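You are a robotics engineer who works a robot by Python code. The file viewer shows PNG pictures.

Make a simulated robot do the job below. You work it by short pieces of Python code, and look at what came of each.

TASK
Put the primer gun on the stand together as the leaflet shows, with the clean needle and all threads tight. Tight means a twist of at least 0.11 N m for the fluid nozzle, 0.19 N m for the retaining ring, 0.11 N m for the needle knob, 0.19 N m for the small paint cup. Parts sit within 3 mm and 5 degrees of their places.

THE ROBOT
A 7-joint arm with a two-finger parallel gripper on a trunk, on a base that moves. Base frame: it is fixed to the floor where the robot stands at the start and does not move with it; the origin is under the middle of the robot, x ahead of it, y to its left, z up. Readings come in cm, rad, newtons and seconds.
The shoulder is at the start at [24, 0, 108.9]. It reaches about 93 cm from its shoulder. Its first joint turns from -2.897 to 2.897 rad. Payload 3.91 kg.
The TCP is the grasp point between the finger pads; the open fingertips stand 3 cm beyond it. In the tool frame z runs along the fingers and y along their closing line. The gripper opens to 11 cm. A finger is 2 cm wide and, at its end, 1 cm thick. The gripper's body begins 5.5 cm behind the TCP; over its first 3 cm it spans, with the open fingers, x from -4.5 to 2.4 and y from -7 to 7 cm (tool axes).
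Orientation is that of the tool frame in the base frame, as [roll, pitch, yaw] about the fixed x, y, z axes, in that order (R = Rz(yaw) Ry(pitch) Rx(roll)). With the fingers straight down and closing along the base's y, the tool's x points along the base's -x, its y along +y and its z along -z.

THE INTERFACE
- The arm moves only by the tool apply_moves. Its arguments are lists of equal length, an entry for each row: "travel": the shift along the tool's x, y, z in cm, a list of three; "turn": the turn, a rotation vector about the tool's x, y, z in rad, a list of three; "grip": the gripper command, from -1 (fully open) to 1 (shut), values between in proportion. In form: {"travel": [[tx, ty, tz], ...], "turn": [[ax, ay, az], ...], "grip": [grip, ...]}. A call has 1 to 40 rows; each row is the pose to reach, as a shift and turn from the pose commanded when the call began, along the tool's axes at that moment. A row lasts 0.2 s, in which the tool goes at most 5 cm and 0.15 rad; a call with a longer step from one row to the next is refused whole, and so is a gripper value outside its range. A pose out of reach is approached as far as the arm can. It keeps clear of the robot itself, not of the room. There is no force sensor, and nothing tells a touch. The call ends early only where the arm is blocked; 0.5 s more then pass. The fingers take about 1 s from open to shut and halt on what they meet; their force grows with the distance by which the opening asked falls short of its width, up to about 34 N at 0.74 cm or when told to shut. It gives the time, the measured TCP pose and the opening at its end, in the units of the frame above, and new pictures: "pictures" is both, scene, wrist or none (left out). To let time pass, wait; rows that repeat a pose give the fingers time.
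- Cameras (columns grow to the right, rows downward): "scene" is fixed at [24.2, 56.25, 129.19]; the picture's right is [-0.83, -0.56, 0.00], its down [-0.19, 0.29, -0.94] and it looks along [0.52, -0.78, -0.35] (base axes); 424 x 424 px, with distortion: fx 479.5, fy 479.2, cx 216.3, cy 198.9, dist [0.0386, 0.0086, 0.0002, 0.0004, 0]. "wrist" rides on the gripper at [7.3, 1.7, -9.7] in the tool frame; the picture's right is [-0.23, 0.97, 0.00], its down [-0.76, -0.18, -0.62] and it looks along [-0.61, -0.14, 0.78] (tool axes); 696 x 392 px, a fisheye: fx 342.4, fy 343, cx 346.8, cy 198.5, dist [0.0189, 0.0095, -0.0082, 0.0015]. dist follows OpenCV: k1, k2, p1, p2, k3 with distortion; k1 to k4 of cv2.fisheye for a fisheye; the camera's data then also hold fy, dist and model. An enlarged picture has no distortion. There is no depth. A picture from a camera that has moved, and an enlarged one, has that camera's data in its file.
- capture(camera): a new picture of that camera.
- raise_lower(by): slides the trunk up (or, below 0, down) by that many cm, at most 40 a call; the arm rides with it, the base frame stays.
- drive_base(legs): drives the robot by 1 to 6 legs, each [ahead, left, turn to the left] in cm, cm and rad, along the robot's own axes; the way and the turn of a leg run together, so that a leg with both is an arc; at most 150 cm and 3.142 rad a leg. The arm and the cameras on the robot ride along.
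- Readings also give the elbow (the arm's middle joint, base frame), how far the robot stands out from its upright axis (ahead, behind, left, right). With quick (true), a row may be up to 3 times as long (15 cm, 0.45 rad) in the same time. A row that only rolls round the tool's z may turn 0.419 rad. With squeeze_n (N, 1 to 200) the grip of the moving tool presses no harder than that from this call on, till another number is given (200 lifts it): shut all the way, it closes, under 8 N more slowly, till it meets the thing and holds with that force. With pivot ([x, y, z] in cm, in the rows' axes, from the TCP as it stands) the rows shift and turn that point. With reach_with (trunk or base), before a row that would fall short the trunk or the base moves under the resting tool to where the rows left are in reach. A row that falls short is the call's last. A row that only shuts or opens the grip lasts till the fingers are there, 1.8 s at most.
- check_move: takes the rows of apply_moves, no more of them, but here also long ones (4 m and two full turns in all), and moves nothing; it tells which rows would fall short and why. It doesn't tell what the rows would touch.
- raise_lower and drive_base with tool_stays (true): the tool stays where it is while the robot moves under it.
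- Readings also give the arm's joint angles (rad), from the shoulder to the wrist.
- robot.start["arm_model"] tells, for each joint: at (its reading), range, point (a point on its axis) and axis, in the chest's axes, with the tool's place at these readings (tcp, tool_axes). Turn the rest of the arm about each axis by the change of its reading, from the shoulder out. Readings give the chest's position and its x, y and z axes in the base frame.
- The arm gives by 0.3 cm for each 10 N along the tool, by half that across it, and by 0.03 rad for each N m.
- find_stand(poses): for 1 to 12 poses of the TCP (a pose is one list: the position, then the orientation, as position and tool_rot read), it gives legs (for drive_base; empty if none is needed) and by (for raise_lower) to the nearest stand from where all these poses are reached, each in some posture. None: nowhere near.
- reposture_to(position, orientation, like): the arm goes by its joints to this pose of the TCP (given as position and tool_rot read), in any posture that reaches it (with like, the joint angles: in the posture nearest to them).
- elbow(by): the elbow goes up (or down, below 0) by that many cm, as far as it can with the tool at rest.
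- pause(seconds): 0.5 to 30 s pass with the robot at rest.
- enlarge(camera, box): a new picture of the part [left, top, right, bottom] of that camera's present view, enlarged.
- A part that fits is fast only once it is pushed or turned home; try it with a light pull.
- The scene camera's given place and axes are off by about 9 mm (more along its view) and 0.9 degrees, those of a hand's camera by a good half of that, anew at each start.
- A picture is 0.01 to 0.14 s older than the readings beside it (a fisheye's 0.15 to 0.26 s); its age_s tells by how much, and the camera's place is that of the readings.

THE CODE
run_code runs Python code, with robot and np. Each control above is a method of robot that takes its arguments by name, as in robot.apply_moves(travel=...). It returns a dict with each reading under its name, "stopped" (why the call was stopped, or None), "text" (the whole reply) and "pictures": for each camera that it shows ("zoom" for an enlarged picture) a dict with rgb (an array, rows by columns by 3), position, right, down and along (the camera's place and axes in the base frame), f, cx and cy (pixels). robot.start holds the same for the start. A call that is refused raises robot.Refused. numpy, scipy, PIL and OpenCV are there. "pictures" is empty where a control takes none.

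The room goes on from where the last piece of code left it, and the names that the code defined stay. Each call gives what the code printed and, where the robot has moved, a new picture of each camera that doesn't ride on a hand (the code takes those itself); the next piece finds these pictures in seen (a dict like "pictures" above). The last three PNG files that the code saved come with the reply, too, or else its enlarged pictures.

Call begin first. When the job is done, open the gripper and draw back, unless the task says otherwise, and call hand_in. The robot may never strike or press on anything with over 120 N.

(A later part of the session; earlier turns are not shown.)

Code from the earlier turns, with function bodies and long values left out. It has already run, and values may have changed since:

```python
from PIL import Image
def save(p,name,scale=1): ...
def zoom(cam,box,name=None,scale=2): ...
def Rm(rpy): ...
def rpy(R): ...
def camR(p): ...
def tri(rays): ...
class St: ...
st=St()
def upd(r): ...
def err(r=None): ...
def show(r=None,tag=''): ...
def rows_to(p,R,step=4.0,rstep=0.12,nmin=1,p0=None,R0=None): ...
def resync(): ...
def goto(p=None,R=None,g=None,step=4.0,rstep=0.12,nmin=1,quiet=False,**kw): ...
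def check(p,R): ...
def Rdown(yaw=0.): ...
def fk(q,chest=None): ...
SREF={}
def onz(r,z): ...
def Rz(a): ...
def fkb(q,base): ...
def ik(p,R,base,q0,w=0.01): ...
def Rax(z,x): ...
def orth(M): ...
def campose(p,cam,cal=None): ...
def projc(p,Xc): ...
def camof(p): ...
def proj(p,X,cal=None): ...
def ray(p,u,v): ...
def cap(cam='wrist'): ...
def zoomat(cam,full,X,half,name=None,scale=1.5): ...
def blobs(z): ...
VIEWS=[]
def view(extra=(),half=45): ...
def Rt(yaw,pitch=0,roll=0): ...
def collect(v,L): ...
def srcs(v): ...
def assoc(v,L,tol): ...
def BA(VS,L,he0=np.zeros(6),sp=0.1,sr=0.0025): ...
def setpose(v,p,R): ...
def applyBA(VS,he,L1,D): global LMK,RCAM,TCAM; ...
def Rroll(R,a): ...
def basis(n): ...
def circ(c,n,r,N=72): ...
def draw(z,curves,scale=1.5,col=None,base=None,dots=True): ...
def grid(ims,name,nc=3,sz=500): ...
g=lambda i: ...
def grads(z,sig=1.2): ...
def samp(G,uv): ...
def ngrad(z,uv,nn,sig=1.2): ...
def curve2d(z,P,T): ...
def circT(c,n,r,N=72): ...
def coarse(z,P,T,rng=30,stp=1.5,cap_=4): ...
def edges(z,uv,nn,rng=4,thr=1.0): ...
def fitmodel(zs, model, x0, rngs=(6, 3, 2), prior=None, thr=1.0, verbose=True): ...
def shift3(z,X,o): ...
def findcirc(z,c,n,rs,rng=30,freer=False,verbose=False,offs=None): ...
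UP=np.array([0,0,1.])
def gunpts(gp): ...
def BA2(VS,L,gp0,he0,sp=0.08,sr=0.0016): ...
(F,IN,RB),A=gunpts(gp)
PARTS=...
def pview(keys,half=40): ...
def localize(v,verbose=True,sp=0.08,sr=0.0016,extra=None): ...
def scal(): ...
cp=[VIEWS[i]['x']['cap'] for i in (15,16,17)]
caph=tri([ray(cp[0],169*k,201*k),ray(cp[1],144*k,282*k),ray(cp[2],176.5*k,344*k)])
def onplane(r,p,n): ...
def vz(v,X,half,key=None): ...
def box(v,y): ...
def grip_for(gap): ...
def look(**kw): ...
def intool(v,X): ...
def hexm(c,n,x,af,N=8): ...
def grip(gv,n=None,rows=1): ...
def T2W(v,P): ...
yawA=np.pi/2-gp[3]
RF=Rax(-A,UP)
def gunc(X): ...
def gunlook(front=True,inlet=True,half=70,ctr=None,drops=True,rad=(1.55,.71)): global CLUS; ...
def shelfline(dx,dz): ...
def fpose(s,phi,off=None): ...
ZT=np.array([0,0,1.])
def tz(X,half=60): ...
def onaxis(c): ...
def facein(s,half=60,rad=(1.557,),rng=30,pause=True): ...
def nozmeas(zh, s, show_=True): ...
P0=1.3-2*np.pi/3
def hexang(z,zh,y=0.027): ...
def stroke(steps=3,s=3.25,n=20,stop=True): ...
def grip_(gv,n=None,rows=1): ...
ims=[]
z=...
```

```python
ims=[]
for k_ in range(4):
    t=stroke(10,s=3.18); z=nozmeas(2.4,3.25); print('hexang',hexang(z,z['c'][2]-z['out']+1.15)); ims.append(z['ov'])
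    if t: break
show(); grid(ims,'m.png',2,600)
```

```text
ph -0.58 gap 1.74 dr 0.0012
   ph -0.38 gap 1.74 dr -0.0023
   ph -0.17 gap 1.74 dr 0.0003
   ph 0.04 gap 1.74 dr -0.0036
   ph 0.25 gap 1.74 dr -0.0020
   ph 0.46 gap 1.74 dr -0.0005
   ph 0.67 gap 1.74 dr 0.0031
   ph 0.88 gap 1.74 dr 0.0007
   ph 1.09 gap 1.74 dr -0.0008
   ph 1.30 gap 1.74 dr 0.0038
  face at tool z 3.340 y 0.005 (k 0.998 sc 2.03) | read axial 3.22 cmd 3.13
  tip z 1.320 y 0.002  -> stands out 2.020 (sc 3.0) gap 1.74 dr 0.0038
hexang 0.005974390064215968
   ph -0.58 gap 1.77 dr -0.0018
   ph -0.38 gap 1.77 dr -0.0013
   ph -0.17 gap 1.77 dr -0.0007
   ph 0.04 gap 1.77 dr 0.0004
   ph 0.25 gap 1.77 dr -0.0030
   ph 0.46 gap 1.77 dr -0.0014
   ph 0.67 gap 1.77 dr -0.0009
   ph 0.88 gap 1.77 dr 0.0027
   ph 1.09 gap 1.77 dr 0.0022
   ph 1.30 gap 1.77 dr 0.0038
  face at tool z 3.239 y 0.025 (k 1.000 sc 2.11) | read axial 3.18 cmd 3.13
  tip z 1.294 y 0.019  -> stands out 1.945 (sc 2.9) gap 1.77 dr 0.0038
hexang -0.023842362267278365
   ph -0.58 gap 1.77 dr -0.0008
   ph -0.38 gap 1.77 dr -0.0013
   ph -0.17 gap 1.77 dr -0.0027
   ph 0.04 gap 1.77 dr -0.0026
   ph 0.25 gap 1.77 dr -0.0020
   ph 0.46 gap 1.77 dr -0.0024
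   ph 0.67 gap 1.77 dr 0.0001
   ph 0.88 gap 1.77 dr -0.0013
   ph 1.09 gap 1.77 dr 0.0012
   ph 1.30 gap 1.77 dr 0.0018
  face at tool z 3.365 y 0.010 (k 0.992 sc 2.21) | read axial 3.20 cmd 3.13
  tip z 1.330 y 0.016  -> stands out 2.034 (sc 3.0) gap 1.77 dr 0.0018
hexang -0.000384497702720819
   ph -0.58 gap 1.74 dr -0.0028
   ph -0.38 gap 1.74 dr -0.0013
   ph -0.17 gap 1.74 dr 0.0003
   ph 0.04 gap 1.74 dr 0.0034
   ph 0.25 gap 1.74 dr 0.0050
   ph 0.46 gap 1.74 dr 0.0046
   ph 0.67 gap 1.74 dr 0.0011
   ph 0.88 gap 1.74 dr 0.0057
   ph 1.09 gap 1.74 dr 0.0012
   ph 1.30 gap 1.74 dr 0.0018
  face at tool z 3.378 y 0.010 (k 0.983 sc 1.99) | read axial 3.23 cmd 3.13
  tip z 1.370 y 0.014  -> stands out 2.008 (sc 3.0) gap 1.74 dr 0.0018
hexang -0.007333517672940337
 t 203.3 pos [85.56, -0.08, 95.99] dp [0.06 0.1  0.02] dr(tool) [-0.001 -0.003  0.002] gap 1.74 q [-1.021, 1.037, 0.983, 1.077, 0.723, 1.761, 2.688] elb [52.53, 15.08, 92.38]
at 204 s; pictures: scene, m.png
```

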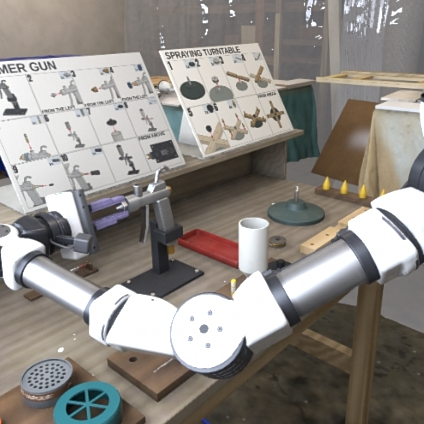

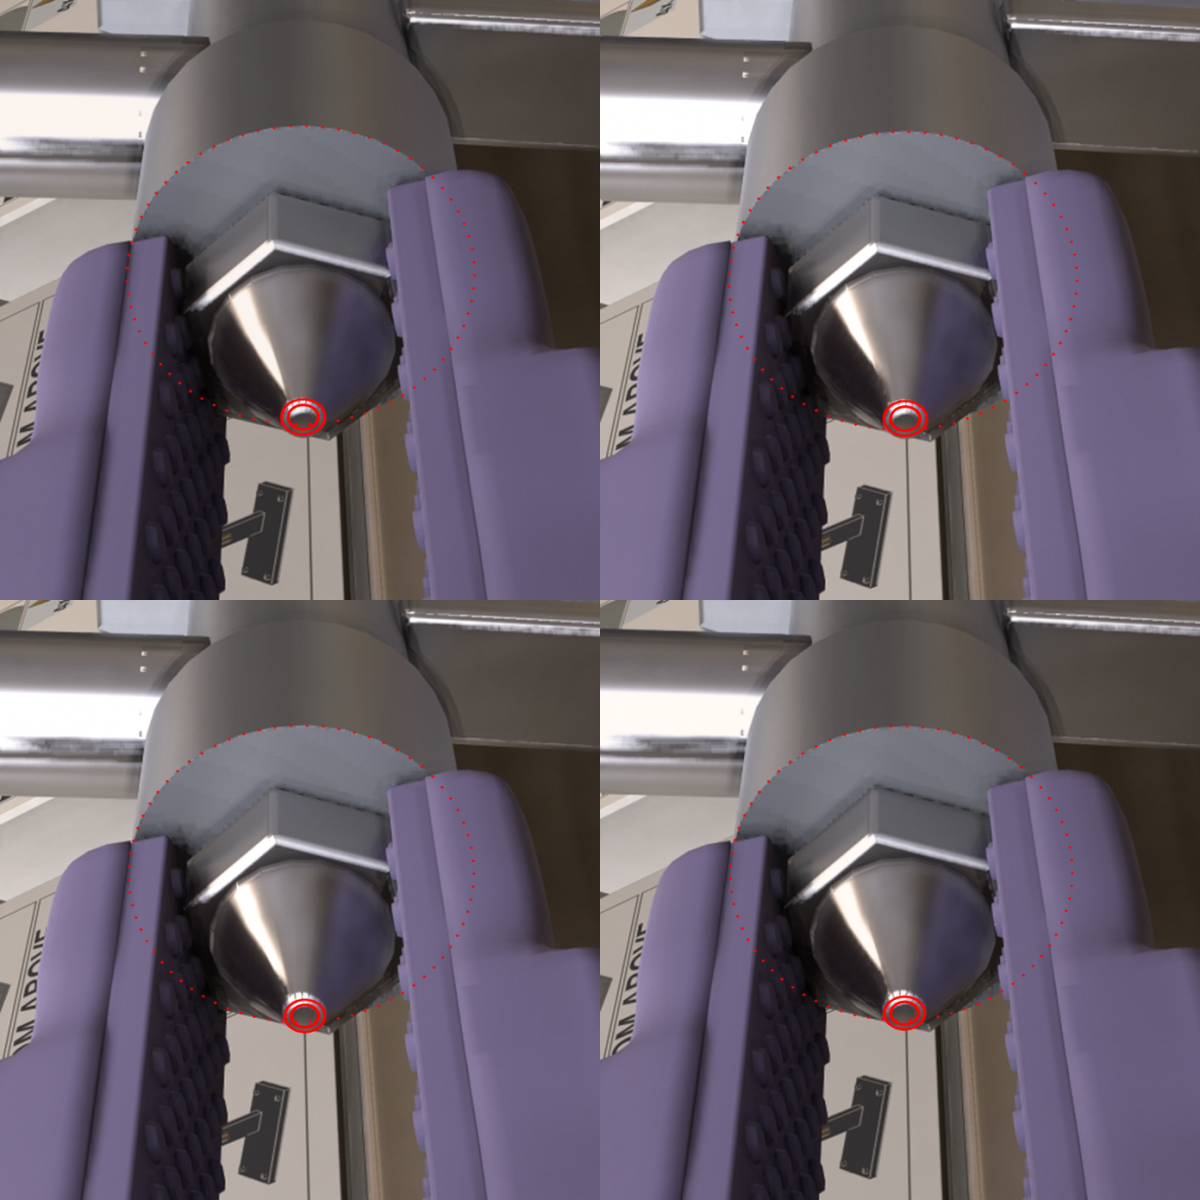

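```python
def stroke(steps=3,s=3.25,n=20,stop=True):
    grip_(grip_for(3.2))
    goto(*fpose(s,P0),rstep=0.15,quiet=True)
    grip_(1,n); g0=st.last['finger_gap']; L=[]
    for i in range(steps):
        f=(i+1)/steps
        goto(*fpose(s-0.04*f,P0+f*2*np.pi/3),rstep=0.12,quiet=True)
        L.append((st.last['finger_gap'],round(err()[1][2]*1000)))
        if stop and (st.last['finger_gap']>g0+0.025 or err()[1][2]<-0.009): print(L,'resists at',P0+f*2*np.pi/3); return True
    print(L); return False
ims=[]
for k_ in range(4):
    t=stroke(12,s=3.15); z=nozmeas(2.4,3.25); print('hexang',hexang(z,z['c'][2]-z['out']+1.15)); ims.append(z['rgb'])
    if t: break
show(); grid(ims,'m.png',2,696)
```

```text
[(1.79, -2), (1.79, -3), (1.79, 1), (1.79, 0), (1.79, 3), (1.79, 1), (1.79, 1), (1.79, 1), (1.79, -1), (1.79, 0), (1.79, -1), (1.79, -1)]
  face at tool z 3.448 y 0.008 (k 0.984 sc 2.04) | read axial 3.26 cmd 3.11
  tip z 1.536 y 0.003  -> stands out 1.912 (sc 3.1) gap 1.79 dr -0.0012
hexang -0.029916523249599276
[(1.75, -1), (1.75, -3), (1.75, -2), (1.75, 2), (1.75, -3), (1.75, 3), (1.75, 1), (1.75, 3), (1.75, -6), (1.75, -3), (1.75, -4), (1.84, -11)] resists at 1.3
  face at tool z 3.224 y 0.036 (k 0.993 sc 1.71) | read axial 3.26 cmd 3.11
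  tip z 1.337 y 0.038  -> stands out 1.887 (sc 3.1) gap 1.84 dr -0.0112
hexang -0.12530277835805492
 t 233.6 pos [85.48, -0.04, 96.1] dp [-0.01  0.16  0.13] dr(tool) [-0.001 -0.002 -0.011] gap 1.84 q [-1.025, 1.035, 0.986, 1.08, 0.723, 1.761, 2.679] elb [52.27, 15.36, 92.07]
at 234 s; pictures: scene, m.png
```

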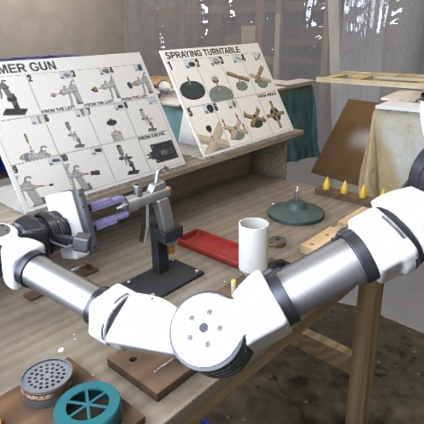

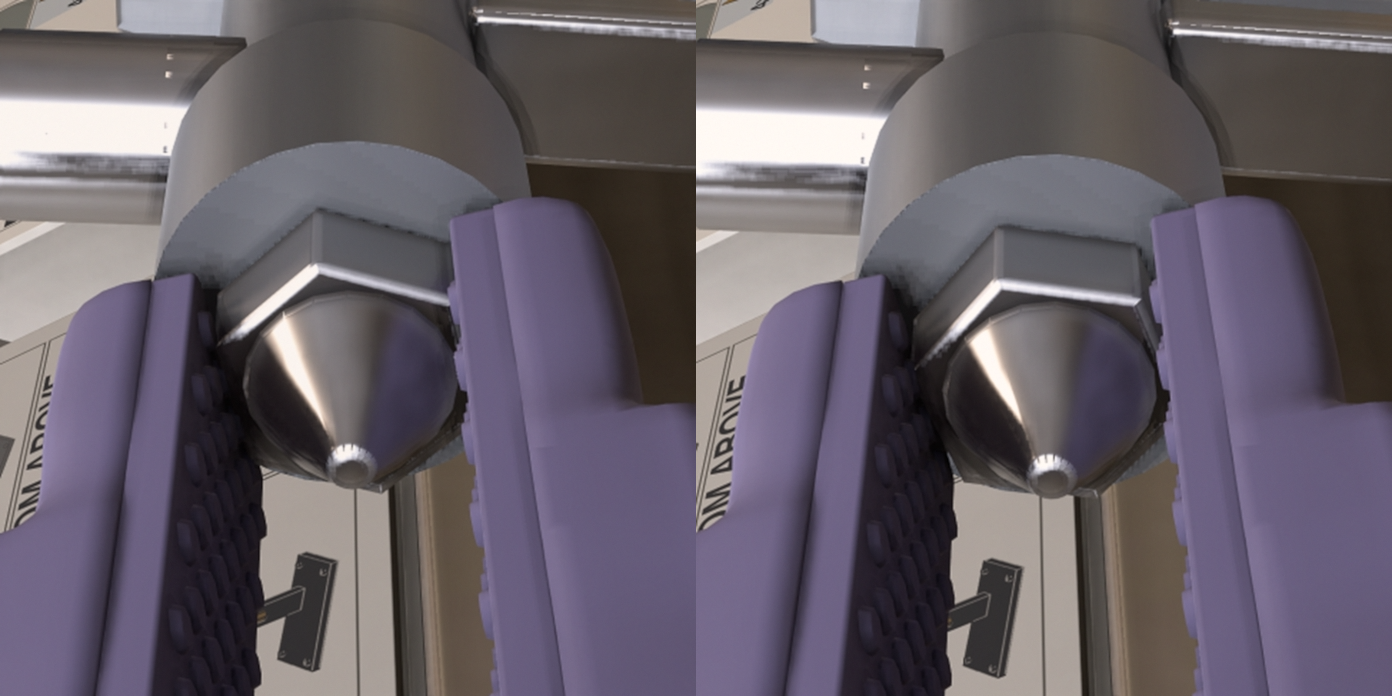

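```python
grip(grip_for(3.6))
goto(*fpose(7,1.3),step=1.5)
z1=tz([0,0,6.3],45)
goto(*fpose(7.5,0.0),rstep=0.15)
v=gunlook(rad=(1.55,))
Sf=cap('scene'); FS=zoomat('scene',Sf,F+0.5*A,36)
grid([z1['rgb'],v['ov'],FS['rgb']],'m.png',3,600)
```

```text
grip t 235.5 pos [85.4, 0.05, 96.0] dp [-0.09  0.25  0.03] dr(tool) [-0.001 -0.003  0.004] gap 3.64 q [-1.023, 1.033, 0.983, 1.077, 0.724, 1.763, 2.691] elb [52.57, 15.18, 91.9] 
 t 236.5 pos [85.94, 3.87, 95.95] dp [-0.04  0.21 -0.02] dr(tool) [ 0.001 -0.003  0.005] gap 3.64 q [-0.998, 1.089, 0.958, 0.923, 0.714, 1.864, 2.742] elb [53.5, 15.28, 93.54] 
 t 238.7 pos [85.94, 4.28, 95.95] dp [-0.1   0.12 -0.02] dr(tool) [-0.001 -0.001 -0.006] gap 3.64 q [-1.047, 1.187, 1.19, 0.895, 0.524, 1.822, 1.531] elb [53.03, 17.02, 96.5] 
F k 0.989 sc 3.23
IN k 1.093 sc 3.2
loc n 1 2 cost 22.4 p [86.045  4.341 96.014] true-cmd [0.004 0.182 0.047] [ 1.1  0.1 -0.7] sd [0.02  0.035 0.015]
TCP in gun frame (side,axial,up) [-0.019  7.681  0.007] axis err [-0.7 -1.1]
at 239 s; pictures: scene, m.png
```

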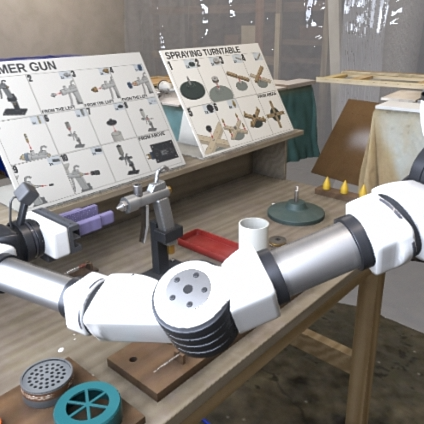

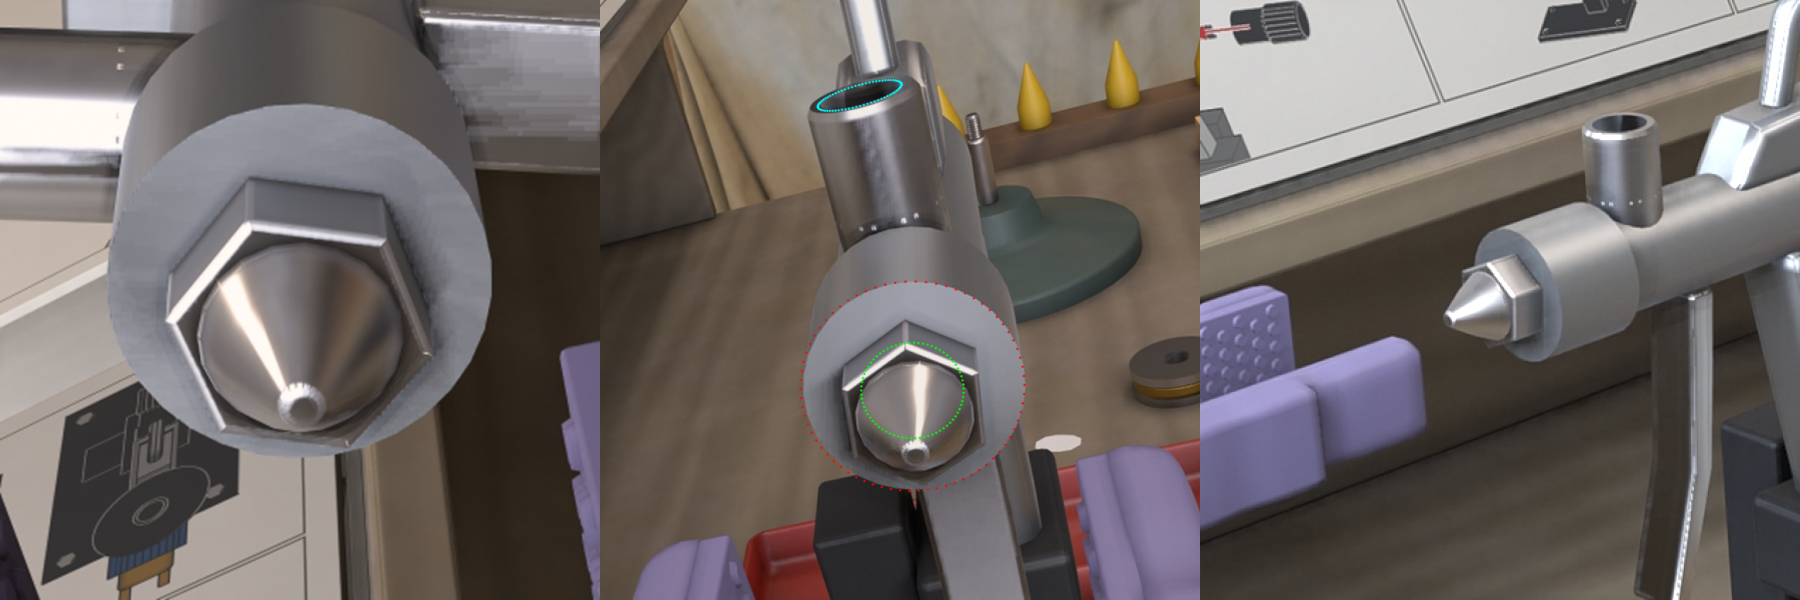

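```python
CP=caph[0].copy()
def multi(zs,c,specs,x0,**kw):
    def model(x,z):
        a=[circT(np.r_[x[:2],sp(x)[0]],UP,sp(x)[1]) for sp in specs]; return np.vstack([q[0] for q in a]),np.vstack([q[1] for q in a])
    x=fitmodel(zs,model,np.r_[c[:2],x0],**kw); return x,model
zs=cp+[SREF['b1']]
specs=[lambda x:(x[2],x[3]),lambda x:(x[4],x[5]),lambda x:(x[6],x[7]),lambda x:(x[8],x[7]),lambda x:(x[6],x[5])]
x,model=multi(zs,CP,specs,[79.87,1.15,79.67,1.3,78.07,1.45,77.57],rngs=(10,6,3,2))
k=696/500
h1=tri([ray(cp[0],97*k,227*k),ray(cp[1],98*k,365*k),ray(cp[2],184*k,437*k)]); h2=tri([ray(cp[0],240*k,217*k),ray(cp[1],189*k,246*k),ray(cp[2],174*k,302*k)]); print(h1,h2,np.arctan2(*(h1[0]-h2[0])[1::-1]),(h1[0]+h2[0])/2)
rg=[VIEWS[i]['x']['ring'] for i in (16,17)]
RG=tri([ray(rg[0],141*k,261*k),ray(rg[1],199*k,375*k),ray(SREF['b2'],305/2,419/2)]); print(RG)
specs2=[lambda x:(x[2],x[3]),lambda x:(x[2],x[4]),lambda x:(x[5],x[4])]
x2,model2=multi(rg+[SREF['b2']],RG[0],specs2,[RG[0][2],1.37,1.9,77.57],rngs=(10,6,3,2))
grid([draw(z,[model(x,z)[0]],1) for z in (zs[0],zs[2],zs[3])]+[draw(z,[model2(x2,z)[0]],1) for z in rg+[SREF['b2']]],'m.png',3,600)
```

```text
fit [68.509  6.826 79.9    1.194 79.645  1.341 78.154  1.543 77.664] n 1038 inl 0.9 med 0.35
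(array([69.448,  6.566, 80.76 ]), [0.008302524685302102, 0.015859519116281005, 0.008058765037547532]) (array([67.584,  7.091, 80.828]), [0.011904587605237965, 0.0029751672156623893, 0.008944066033085809]) -0.2744970166360067 [68.516  6.829 80.794]
(array([67.677, -0.468, 79.417]), [0.01733075763678203, 0.0174755891634434, 0.006304629199133802])
fit [67.726 -0.474 79.418  1.389  1.907 77.692] n 479 inl 0.84 med 0.33
at 239 s; pictures: m.png
```

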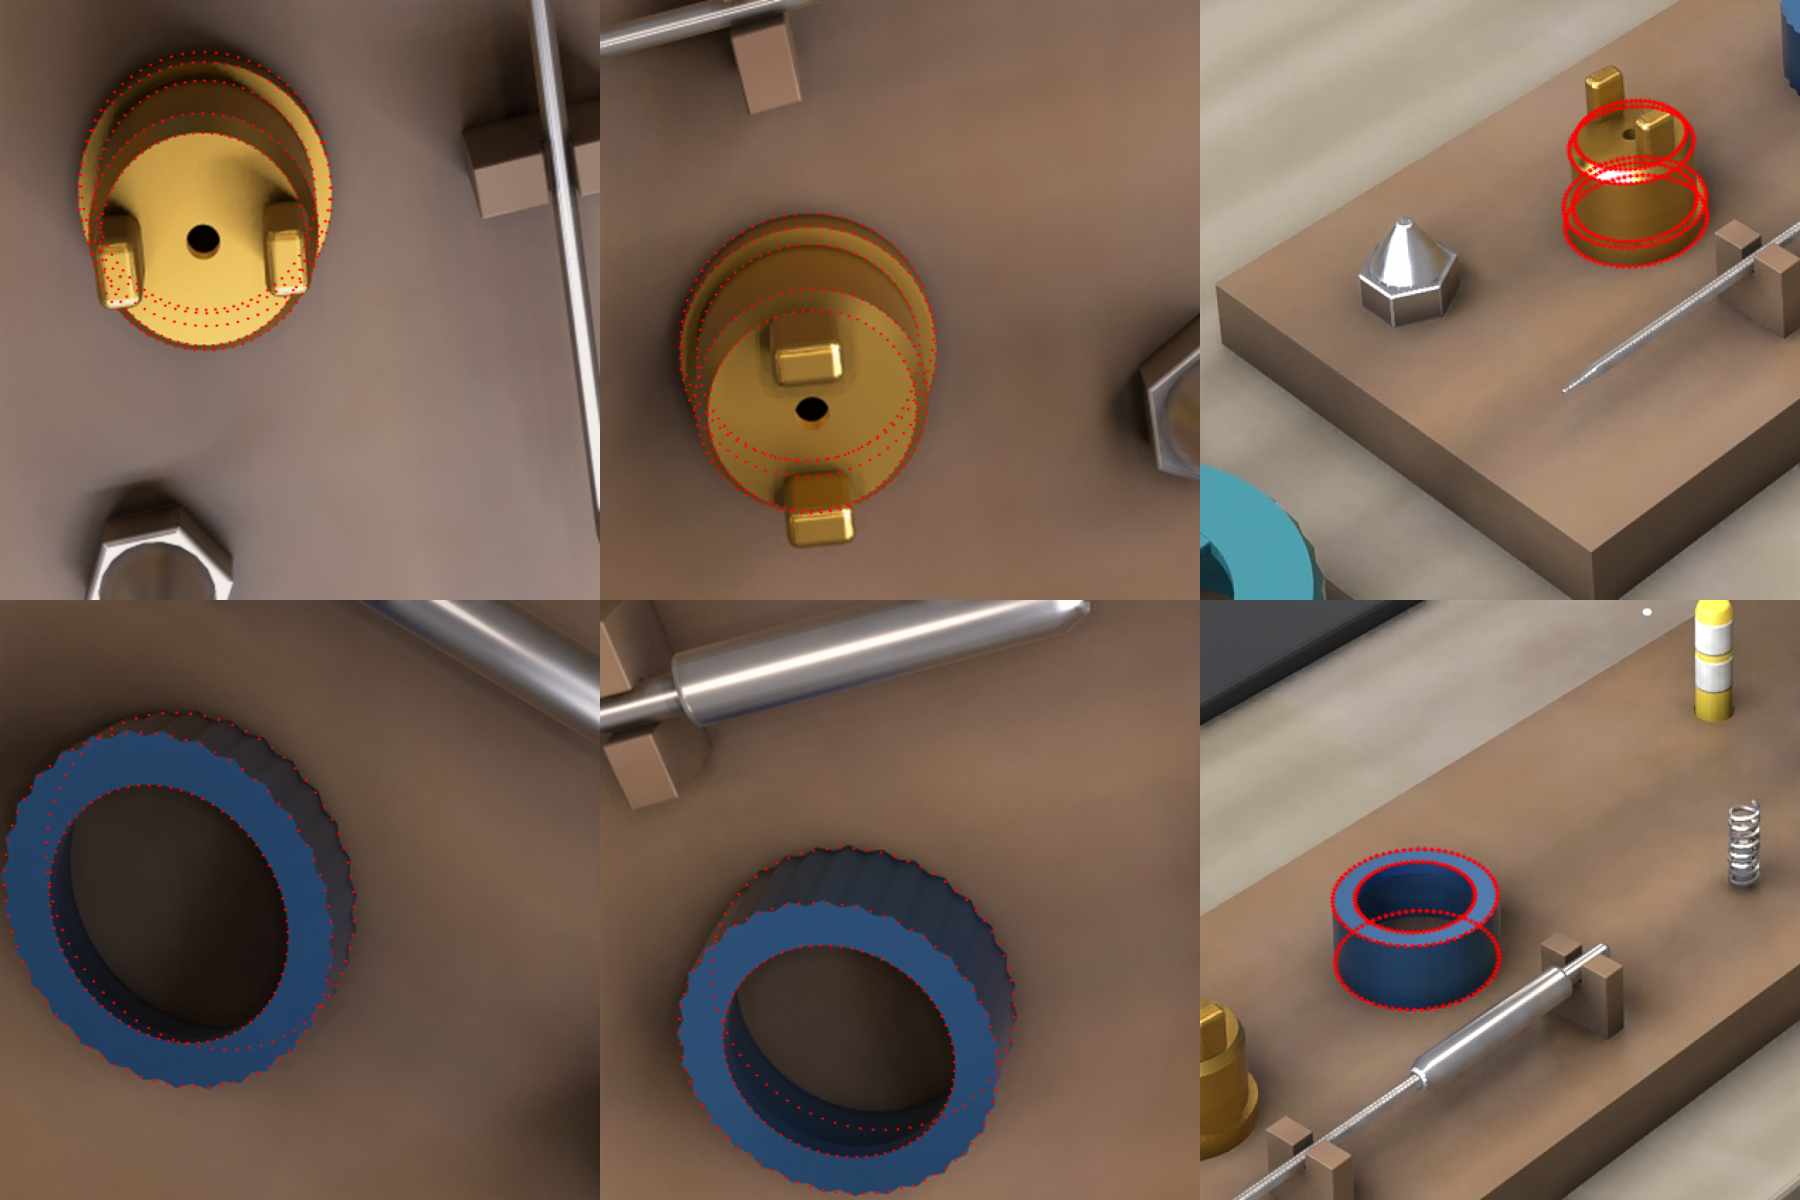

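```python
BZ=77.66; CP=np.array([68.509,6.826,79.9]); RG=np.array([67.71,-0.47,79.42])
def front_to_board():
    goto(F+10*A+[0,0,2],RF,quiet=True)
    goto([84,9,103],Rt(yawA,0.8),quiet=True)
    goto([76,10,104],Rt(yawA),quiet=True)
def board_to_front():
    goto([72,9,98],quiet=True)
    goto([77,10,104],Rt(yawA),quiet=True)
    goto([84,9,103],Rt(yawA,0.8),quiet=True)
    goto(F+10*A+[0,0,2],RF)
front_to_board()
goto([CP[0],CP[1],92],Rt(0.3),g=grip_for(3.7))
goto([CP[0],CP[1],85],step=2)
def partlook(c,rs,offs=None,half=60,rng=30):
    # circle(s) round a vertical axis at known world centre c -> its place in the tool frame
    robot.pause(seconds=0.5)
    ct=(np.array(c)-st.p)@st.R; z=tz(ct,half); n=st.R.T@UP
    cc,k,P,sc=findcirc(z,ct,n,rs,rng=rng,offs=offs); z['ov']=draw(z,[P],1)
    d=cc-TCAM; c2=TCAM+d/k
    print('  part in tool: at cmd depth',cc.round(3),'by size',c2.round(3),'expected',ct.round(3),'k %.3f sc %.2f'%(k,sc)); z['c']=cc; z['c2']=c2
    return z
v=look(); print(intool(v,CP)); z=partlook(CP,[1.194,1.543],[0,-1.746])
Image.fromarray(z['ov']).save('m.png')
```

```text
t 246.1 pos [68.5, 7.06, 91.93] dp [-0.01  0.23 -0.07] dr(tool) [0.001 0.001 0.006] gap 3.64 q [-1.562, 1.656, 1.51, 2.128, 1.464, 1.576, 2.168] elb [38.38, 26.87, 111.88] 
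 t 247.2 pos [68.59, 7.18, 84.89] dp [ 0.08  0.35 -0.11] dr(tool) [0.003 0.002 0.002] gap 3.64 q [-1.557, 1.578, 1.663, 2.126, 1.611, 1.489, 2.164] elb [38.39, 27.11, 108.39] 
loc n 2 0 cost 1.6 p [68.608  7.158 84.979] true-cmd [ 0.099  0.332 -0.021] [-2.8 -0.3 -2.6] sd [0.02  0.023 0.019]
[ 0.189 -0.274  5.08 ]
  part in tool: at cmd depth [ 0.186 -0.174  5.211] by size [ 0.183 -0.175  5.217] expected [-0.  -0.   5.1] k 1.000 sc 0.21
at 248 s; pictures: scene, m.png
```

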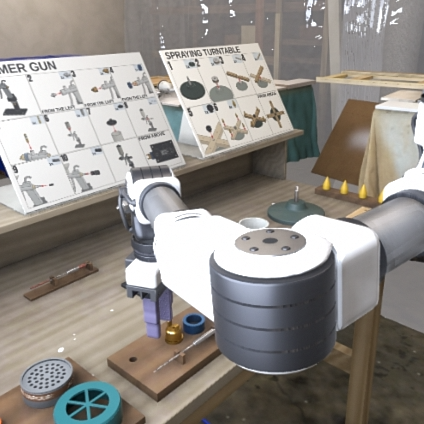

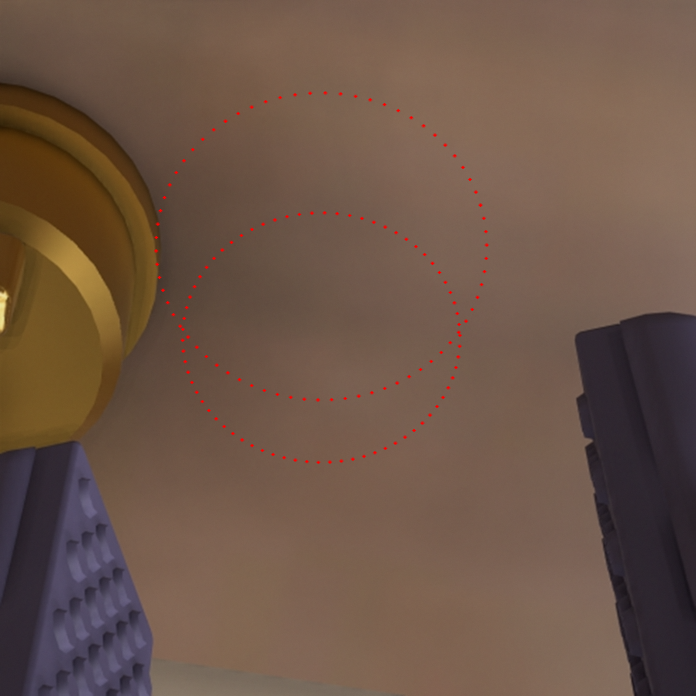

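```python
st.p=st.p+np.array([0.08,0.29,-0.04])
goto([67.5,4,92],Rt(0.3))
PARTS['cap']=[68.3,3.4,79]; PARTS['ring']=[67.7,-0.5,79]
va=pview(['cap','ring'],45); localize(va)
Sf=cap('scene'); FS=zoomat('scene',Sf,[68,2,79],40)
goto([67.5,4,92],Rt(1.3))
vb=pview(['cap','ring'],45); localize(vb)
goto([66,4,94],Rt(-0.3))
vc=pview(['cap','ring'],45); localize(vc)
grid([va['x']['cap']['rgb'],vb['x']['cap']['rgb'],vc['x']['cap']['rgb'],FS['rgb']],'m.png',2,696)
save(vc['full'],'w.png',1.5)
```

```text
t 249.0 pos [67.44, 4.09, 92.04] dp [-0.06  0.09  0.04] dr(tool) [ 0.001 -0.002  0.001] gap 3.64 q [-1.534, 1.669, 1.506, 2.196, 1.454, 1.566, 2.072] elb [39.22, 26.73, 112.38] 
loc n 3 0 cost 2.7 p [67.485  3.986 92.078] true-cmd [-0.015 -0.014  0.078] [-1.6 -2.1 -1.8] sd [0.023 0.028 0.021]
 t 251.8 pos [67.41, 3.91, 92.07] dp [-0.09 -0.09  0.07] dr(tool) [-0.002  0.    -0.005] gap 3.64 q [-1.534, 1.698, 1.538, 2.199, 1.447, 1.524, 1.066] elb [39.46, 26.58, 113.9] 
loc n 3 0 cost 3.7 p [67.482  3.876 92.103] true-cmd [-0.018 -0.124  0.103] [0.1 0.4 2.1] sd [0.033 0.029 0.036]
 t 255.5 pos [65.92, 3.9, 94.0] dp [-0.08 -0.1  -0.  ] dr(tool) [ 0.004 -0.002  0.005] gap 3.64 q [-1.569, 1.642, 1.449, 2.238, 1.436, 1.62, 2.662] elb [37.97, 26.99, 112.03] 
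loc n 4 0 cost 1.6 p [65.937  3.937 94.07 ] true-cmd [-0.063 -0.063  0.07 ] [-3.9 -0.8 -3.7] sd [0.025 0.028 0.022]
at 256 s; pictures: scene, m.png, w.png
```

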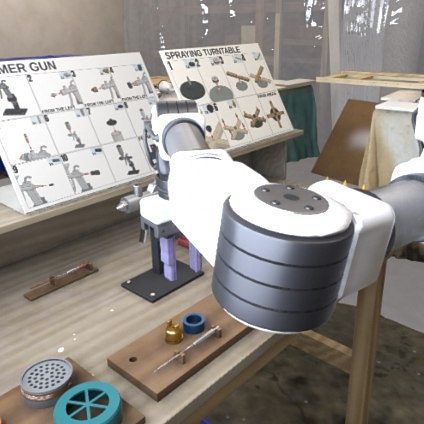

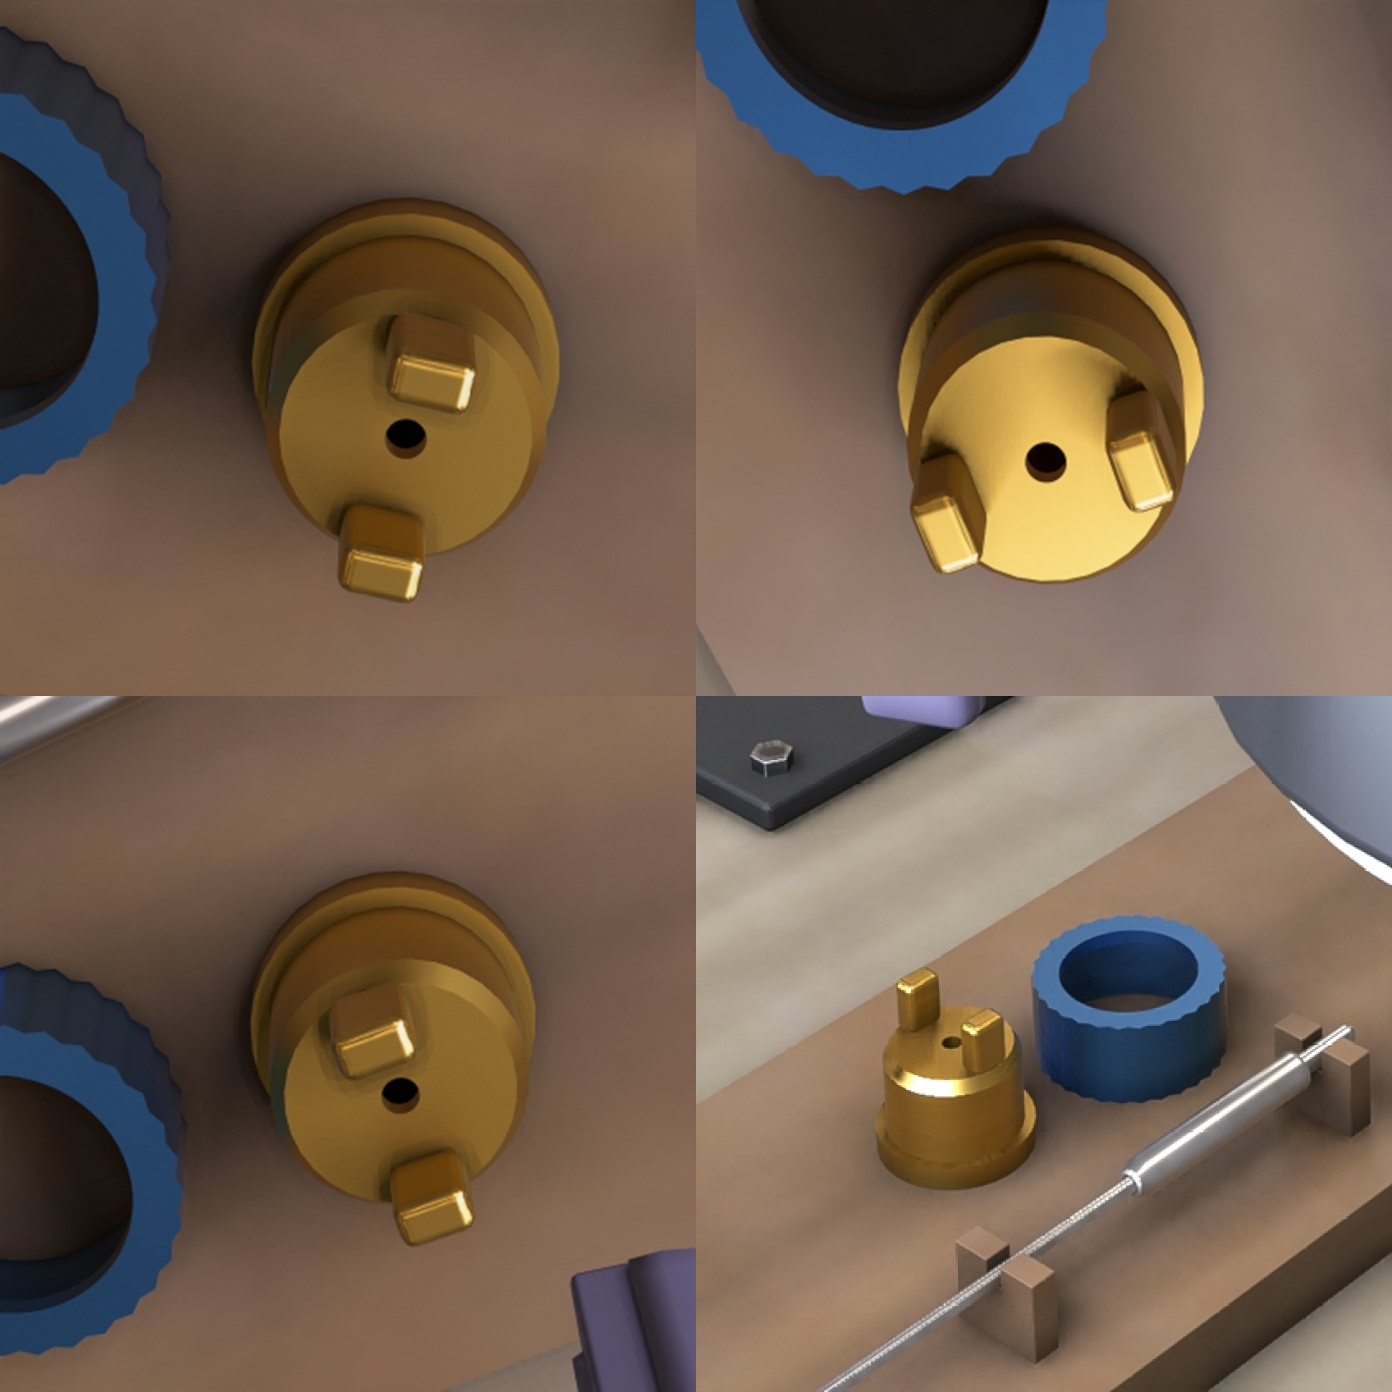

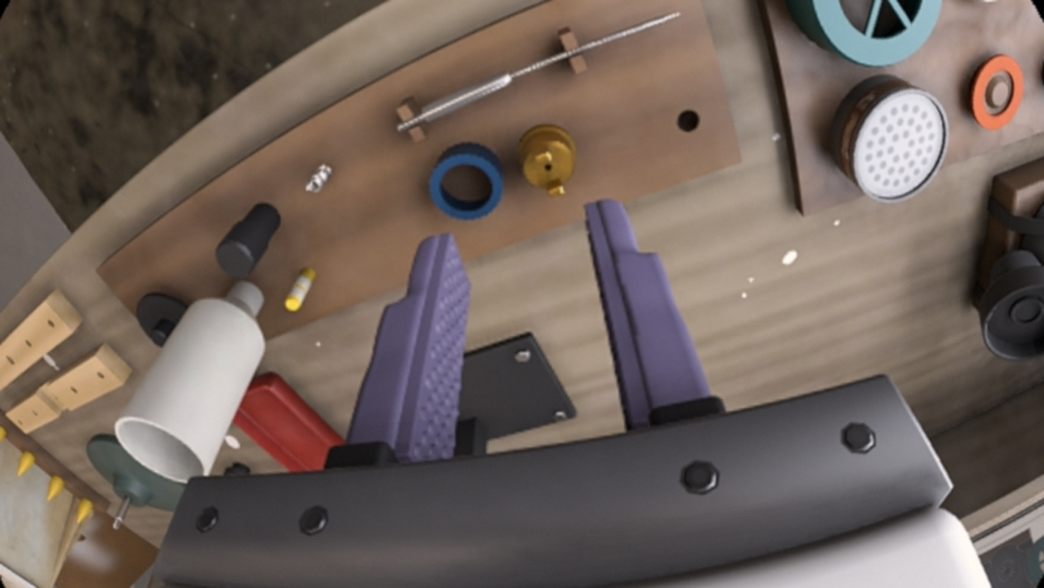

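```python
zs=[va['x']['cap'],vb['x']['cap'],vc['x']['cap']]
c0=tri([ray(zs[0],405,439),ray(zs[1],1046-696,462),ray(zs[2],400,1095-696)]); print(c0)
x,model=multi(zs+[FS],c0[0],specs,[79.9,1.194,79.645,1.341,78.154,1.543,77.664],rngs=(6,3,2))
CP=np.r_[x[:2],x[2]]
h1=tri([ray(zs[0],380,579),ray(zs[1],946-696,535),ray(zs[2],437,1221-696)]); h2=tri([ray(zs[0],432,387),ray(zs[1],1142-696,472),ray(zs[2],376,1051-696)]); HA=np.arctan2(*(h1[0]-h2[0])[1::-1]); print(h1,h2,HA)
nd=VIEWS[17]['x']['needle']; 
k=424/696
for nm,(a,b) in {'thick front':((1133-696,1183-696),(508,80)),'thick rear':((1298-696,1068-696),(425,116)),'tail end':((1350-696,1030-696),(399,128)),'post inner corner':((977-696,1227-696),(585,68))}.items():
    P=tri([ray(FS,a[0]*k,a[1]*k),ray(vc['full'],b[0]/1.5,b[1]/1.5)]); print(nm,P, 'rel cap',(P[0]-CP)@Rz(-0.11))
```

```text
(array([68.684,  3.831, 79.918]), [0.014365626930088023, 0.012519396671123038, 0.0019895424640120458])
fit [68.693  3.834 79.924  1.192 79.666  1.337 78.17   1.537 77.675] n 969 inl 0.78 med 0.49
(array([69.637,  3.663, 80.928]), [0.016276565709812247, 0.007848061914833157, 0.018417522923732464]) (array([67.754,  4.018, 80.929]), [0.00669019770221408, 0.0031179751644822224, 0.007453896291512324]) -0.1861729425575665
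thick front (array([64.048,  4.275, 78.895]), [0.010432341668141849, 0.010432341668159886]) rel cap [-4.665 -0.072 -1.03 ]
thick rear (array([63.388, -0.137, 79.032]), [0.024059786637163502, 0.024059786637158465]) rel cap [-4.837 -4.53  -0.893]
tail end (array([63.153, -1.58 , 79.134]), [0.027060486740957908, 0.027060486740954258]) rel cap [-4.912 -5.989 -0.79 ]
post inner corner (array([65.073,  7.707, 79.722]), [0.10334633674167953, 0.103346336741676]) rel cap [-4.023  3.452 -0.202]
at 256 s; pictures: none, as the robot has not moved
```

```python
goto([CP[0],CP[1],90],Rt(np.pi/2+HA))
goto([CP[0],CP[1],84.5],step=2)
z=partlook(CP,[1.194,1.543],[0,-1.746])
Image.fromarray(z['ov']).save('m.png')
```

```text
t 259.3 pos [68.69, 3.74, 90.07] dp [-0.   -0.09  0.07] dr(tool) [-0.003 -0.002  0.004] gap 3.64 q [-1.499, 1.679, 1.583, 2.168, 1.491, 1.501, 0.984] elb [40.27, 26.46, 112.72] 
 t 260.5 pos [68.49, 3.73, 84.61] dp [-0.2  -0.1   0.11] dr(tool) [-0.003 -0.     0.004] gap 3.64 q [-1.489, 1.616, 1.693, 2.168, 1.602, 1.447, 0.976] elb [40.61, 26.55, 109.6] 
  part in tool: at cmd depth [-0.088 -0.057  4.499] by size [-0.241 -0.091  4.774] expected [-0.    -0.     4.576] k 0.981 sc 2.57
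at 261 s; pictures: scene, m.png
```

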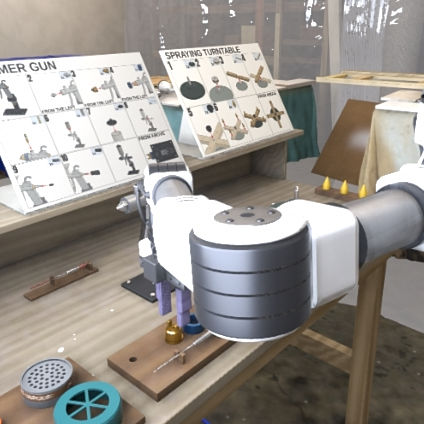

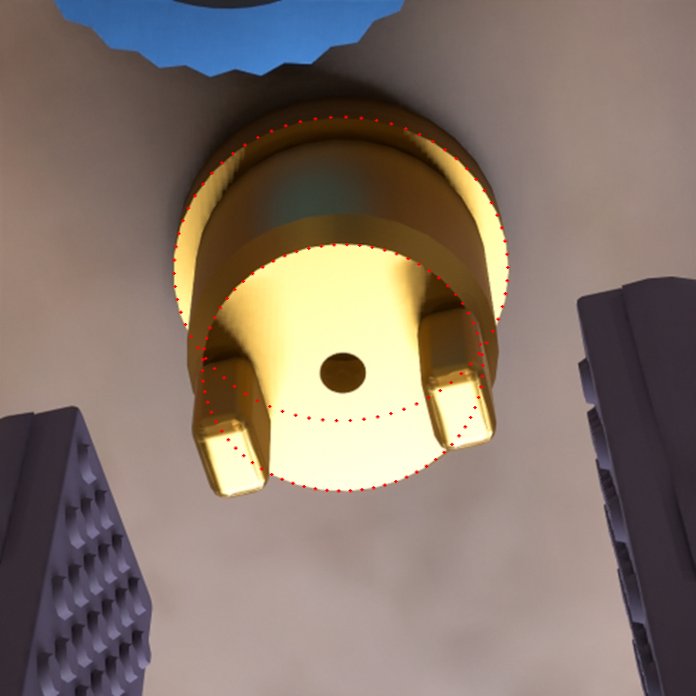

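```python
def atz(c,zz): d=c-TCAM; return TCAM+d*(zz-TCAM[2])/d[2]
goto(np.r_[(st.p+st.R@[-0.17,-0.08,0])[:2],81.35],step=0.8)
z=partlook(CP,[1.194,1.543],[0,-1.746]); print(atz(z['c'],st.last['position'][2]-CP[2]))
Sf=cap('scene'); FS=zoomat('scene',Sf,CP,36)
grid([z['ov'],FS['rgb']],'m.png',2,696)
```

```text
t 262.1 pos [68.66, 3.88, 81.51] dp [-0.14 -0.11  0.16] dr(tool) [-0.003 -0.     0.004] gap 3.64 q [-1.48, 1.58, 1.763, 2.145, 1.669, 1.407, 0.981] elb [40.87, 26.31, 108.35] 
  part in tool: at cmd depth [0.181 0.094 1.436] by size [0.06  0.069 1.611] expected [0.17  0.08  1.426] k 0.984 sc 2.40
[0.077 0.072 1.586]
at 263 s; pictures: scene, m.png
```

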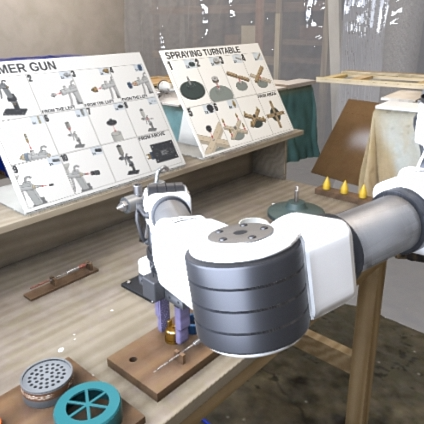

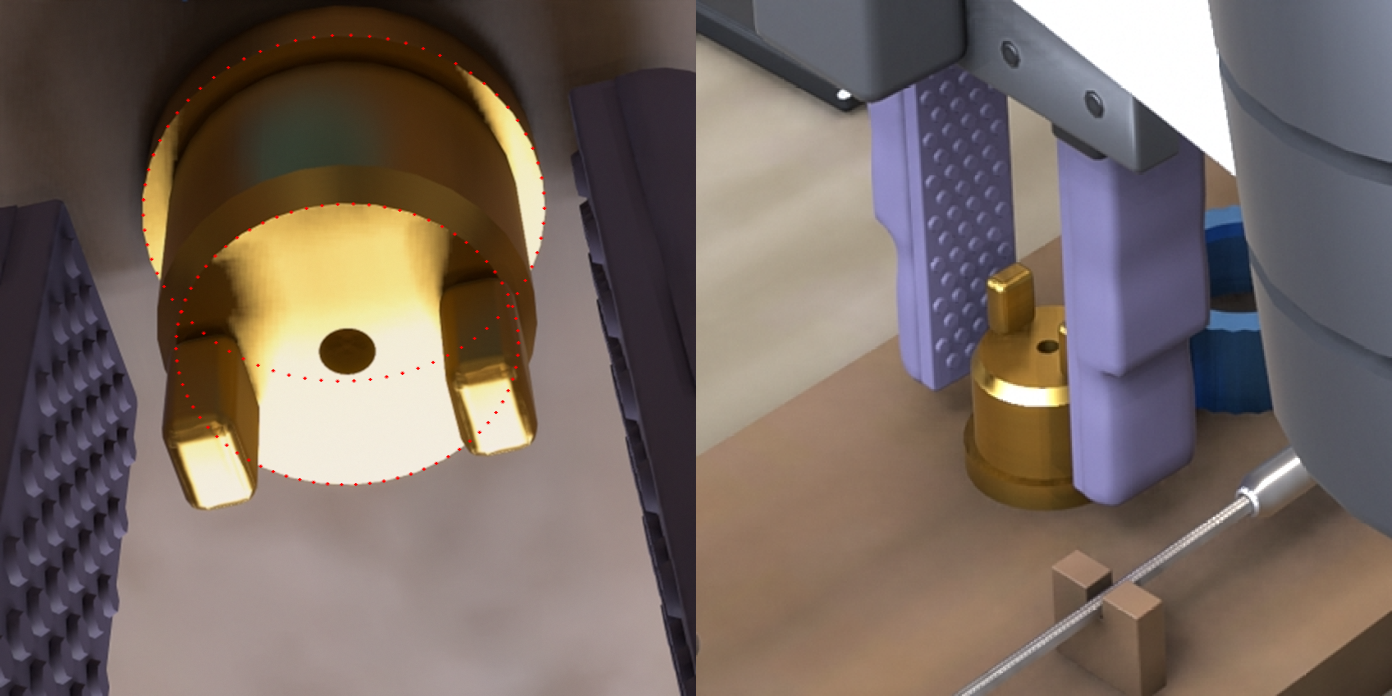

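```python
goto(st.p+st.R@[0.05,0.05,0.05],nmin=2,quiet=True)
grip(1,20)
goto(st.p+[0,0,1.5],step=0.5,quiet=True)
goto(st.p+[0,0,5],step=2)
robot.pause(seconds=0.5)
def revmodel(specs):
    # x: centre(3), tilt(2); specs: (offset along tool z, radius, half) 
    def model(x,z):
        n=np.array([x[3],x[4],1]);n/=np.linalg.norm(n); Ps=[];Ts=[]
        for sp in specs:
            P,T=circT(x[:3]+sp[0]*n,n,sp[1])
            if len(sp)>2 and sp[2]:
                P0_,_=circT([0,0,0],ZT,1.); m=(P0_[:,:2]@TCAM[:2]/np.linalg.norm(TCAM[:2]))>sp[2]; P,T=P[m],T[m]
            Ps.append(P);Ts.append(T)
        return np.vstack(Ps),np.vstack(Ts)
    return model
capm=revmodel([(0,1.193),(0,0.2),(0.257,1.34,-.2),(1.75,1.54,.01),(2.24,1.54,.3),(1.75,1.34,.3)])
z=tz([0,0,2.2],70)
x=fitmodel([z],capm,[0,0,1.55,0,0],rngs=(10,5,3,2)); xcap=x
Sf=cap('scene'); FS=zoomat('scene',Sf,st.p+[0,0,-2.5],36)
grid([draw(z,[capm(x,z)[0]],1),FS['rgb']],'m.png',2,696); zc=z
```

```text
grip t 264.4 pos [68.93, 3.86, 81.29] dp [ 0.19 -0.09 -0.01] dr(tool) [ 0.001 -0.002  0.   ] gap 2.61 q [-1.48, 1.58, 1.765, 2.145, 1.672, 1.405, 0.976] elb [40.87, 26.31, 108.35] 
 t 266.6 pos [68.64, 3.86, 87.84] dp [-0.1  -0.09  0.04] dr(tool) [ 0.001 -0.002  0.   ] gap 2.61 q [-1.497, 1.663, 1.627, 2.166, 1.525, 1.475, 0.984] elb [40.39, 26.5, 111.43] 
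fit [ 0.025  0.025  1.507  0.002 -0.   ] n 248 inl 0.96 med 0.44
at 267 s; pictures: scene, m.png
```

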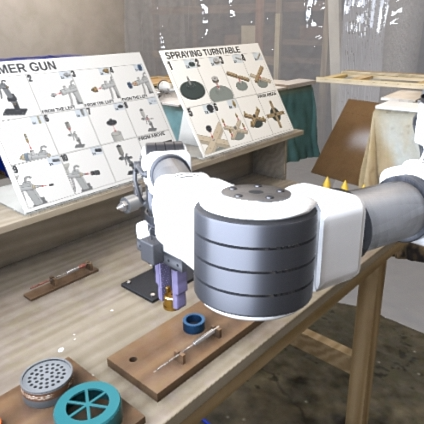

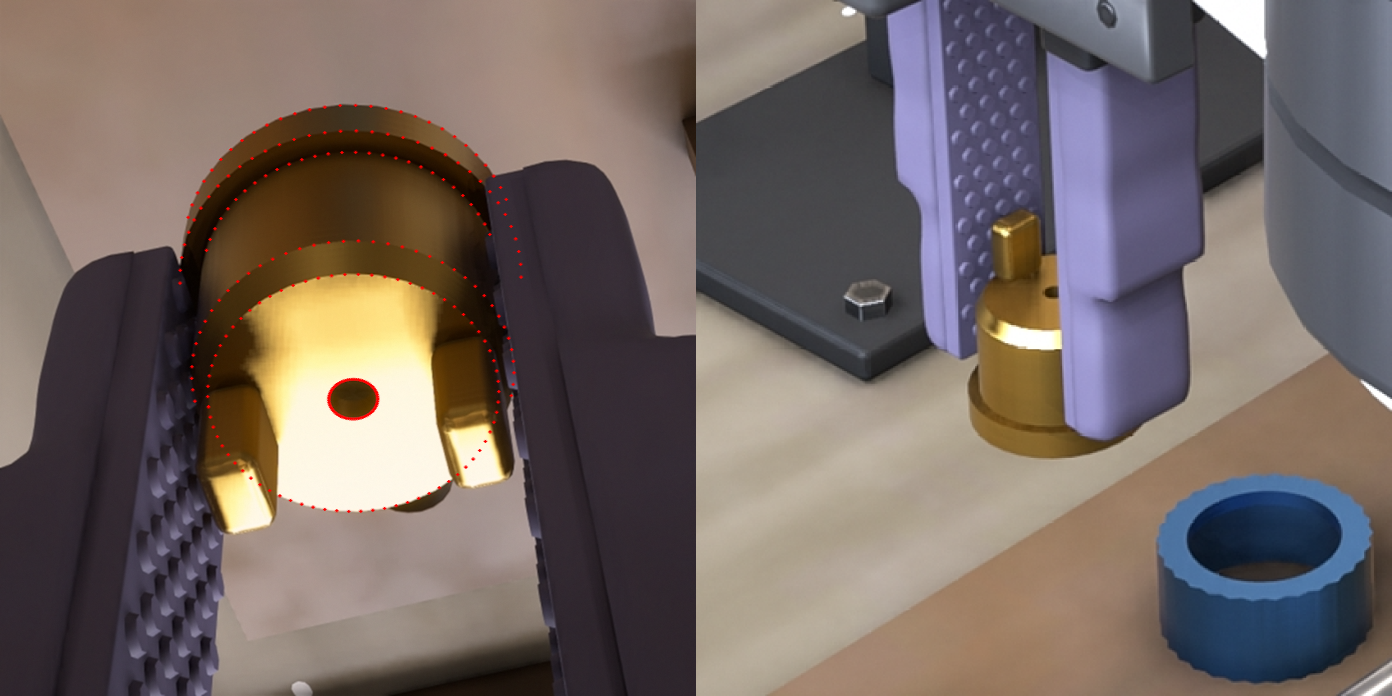

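```python
ha=onz(ray(zc,241,502),0.5); hb=onz(ray(zc,479,454),0.5); print(ha,hb,'horn angle from tool y',np.arctan2(-(hb-ha)[0],(hb-ha)[1]))
board_to_front()
OFF=np.zeros(3)
goto(*fpose(7.0,0),step=1.5)
v=gunlook(rad=(1.55,),inlet=False)
Sf=cap('scene'); FS=zoomat('scene',Sf,F+2*A,36)
grid([v['ov'],draw(FS,[circ(F,A,1.557),T2W(v,circ([0.025,0.025,3.75],[0,0,1],1.54,36))],2)],'m.png',2,800)
```

```text
[-0.03  -0.898  0.5  ] [-0.004  0.997  0.5  ] horn angle from tool y -0.013466651841156174
 t 272.4 pos [86.25, 6.54, 97.97] dp [-0.1  -0.1  -0.04] dr(tool) [-0.003  0.003  0.003] gap 2.61 q [-1.023, 1.223, 1.129, 0.815, 0.531, 1.892, 1.51] elb [53.73, 16.9, 97.61] 
 t 273.4 pos [85.93, 3.45, 95.9] dp [-0.05 -0.21 -0.11] dr(tool) [ 0.001 -0.    -0.   ] gap 2.61 q [-1.058, 1.176, 1.182, 0.944, 0.531, 1.796, 1.513] elb [53.04, 17.09, 95.65] 
F k 0.986 sc 1.82
loc n 2 1 cost 3.1 p [85.869  3.493 95.975] true-cmd [-0.11  -0.17  -0.031] [ 1.4 -0.8 -0.5] sd [0.009 0.043 0.021]
TCP in gun frame (side,axial,up) [-0.088  6.818 -0.031] axis err [-0.5 -1.5]
at 274 s; pictures: scene, m.png
```

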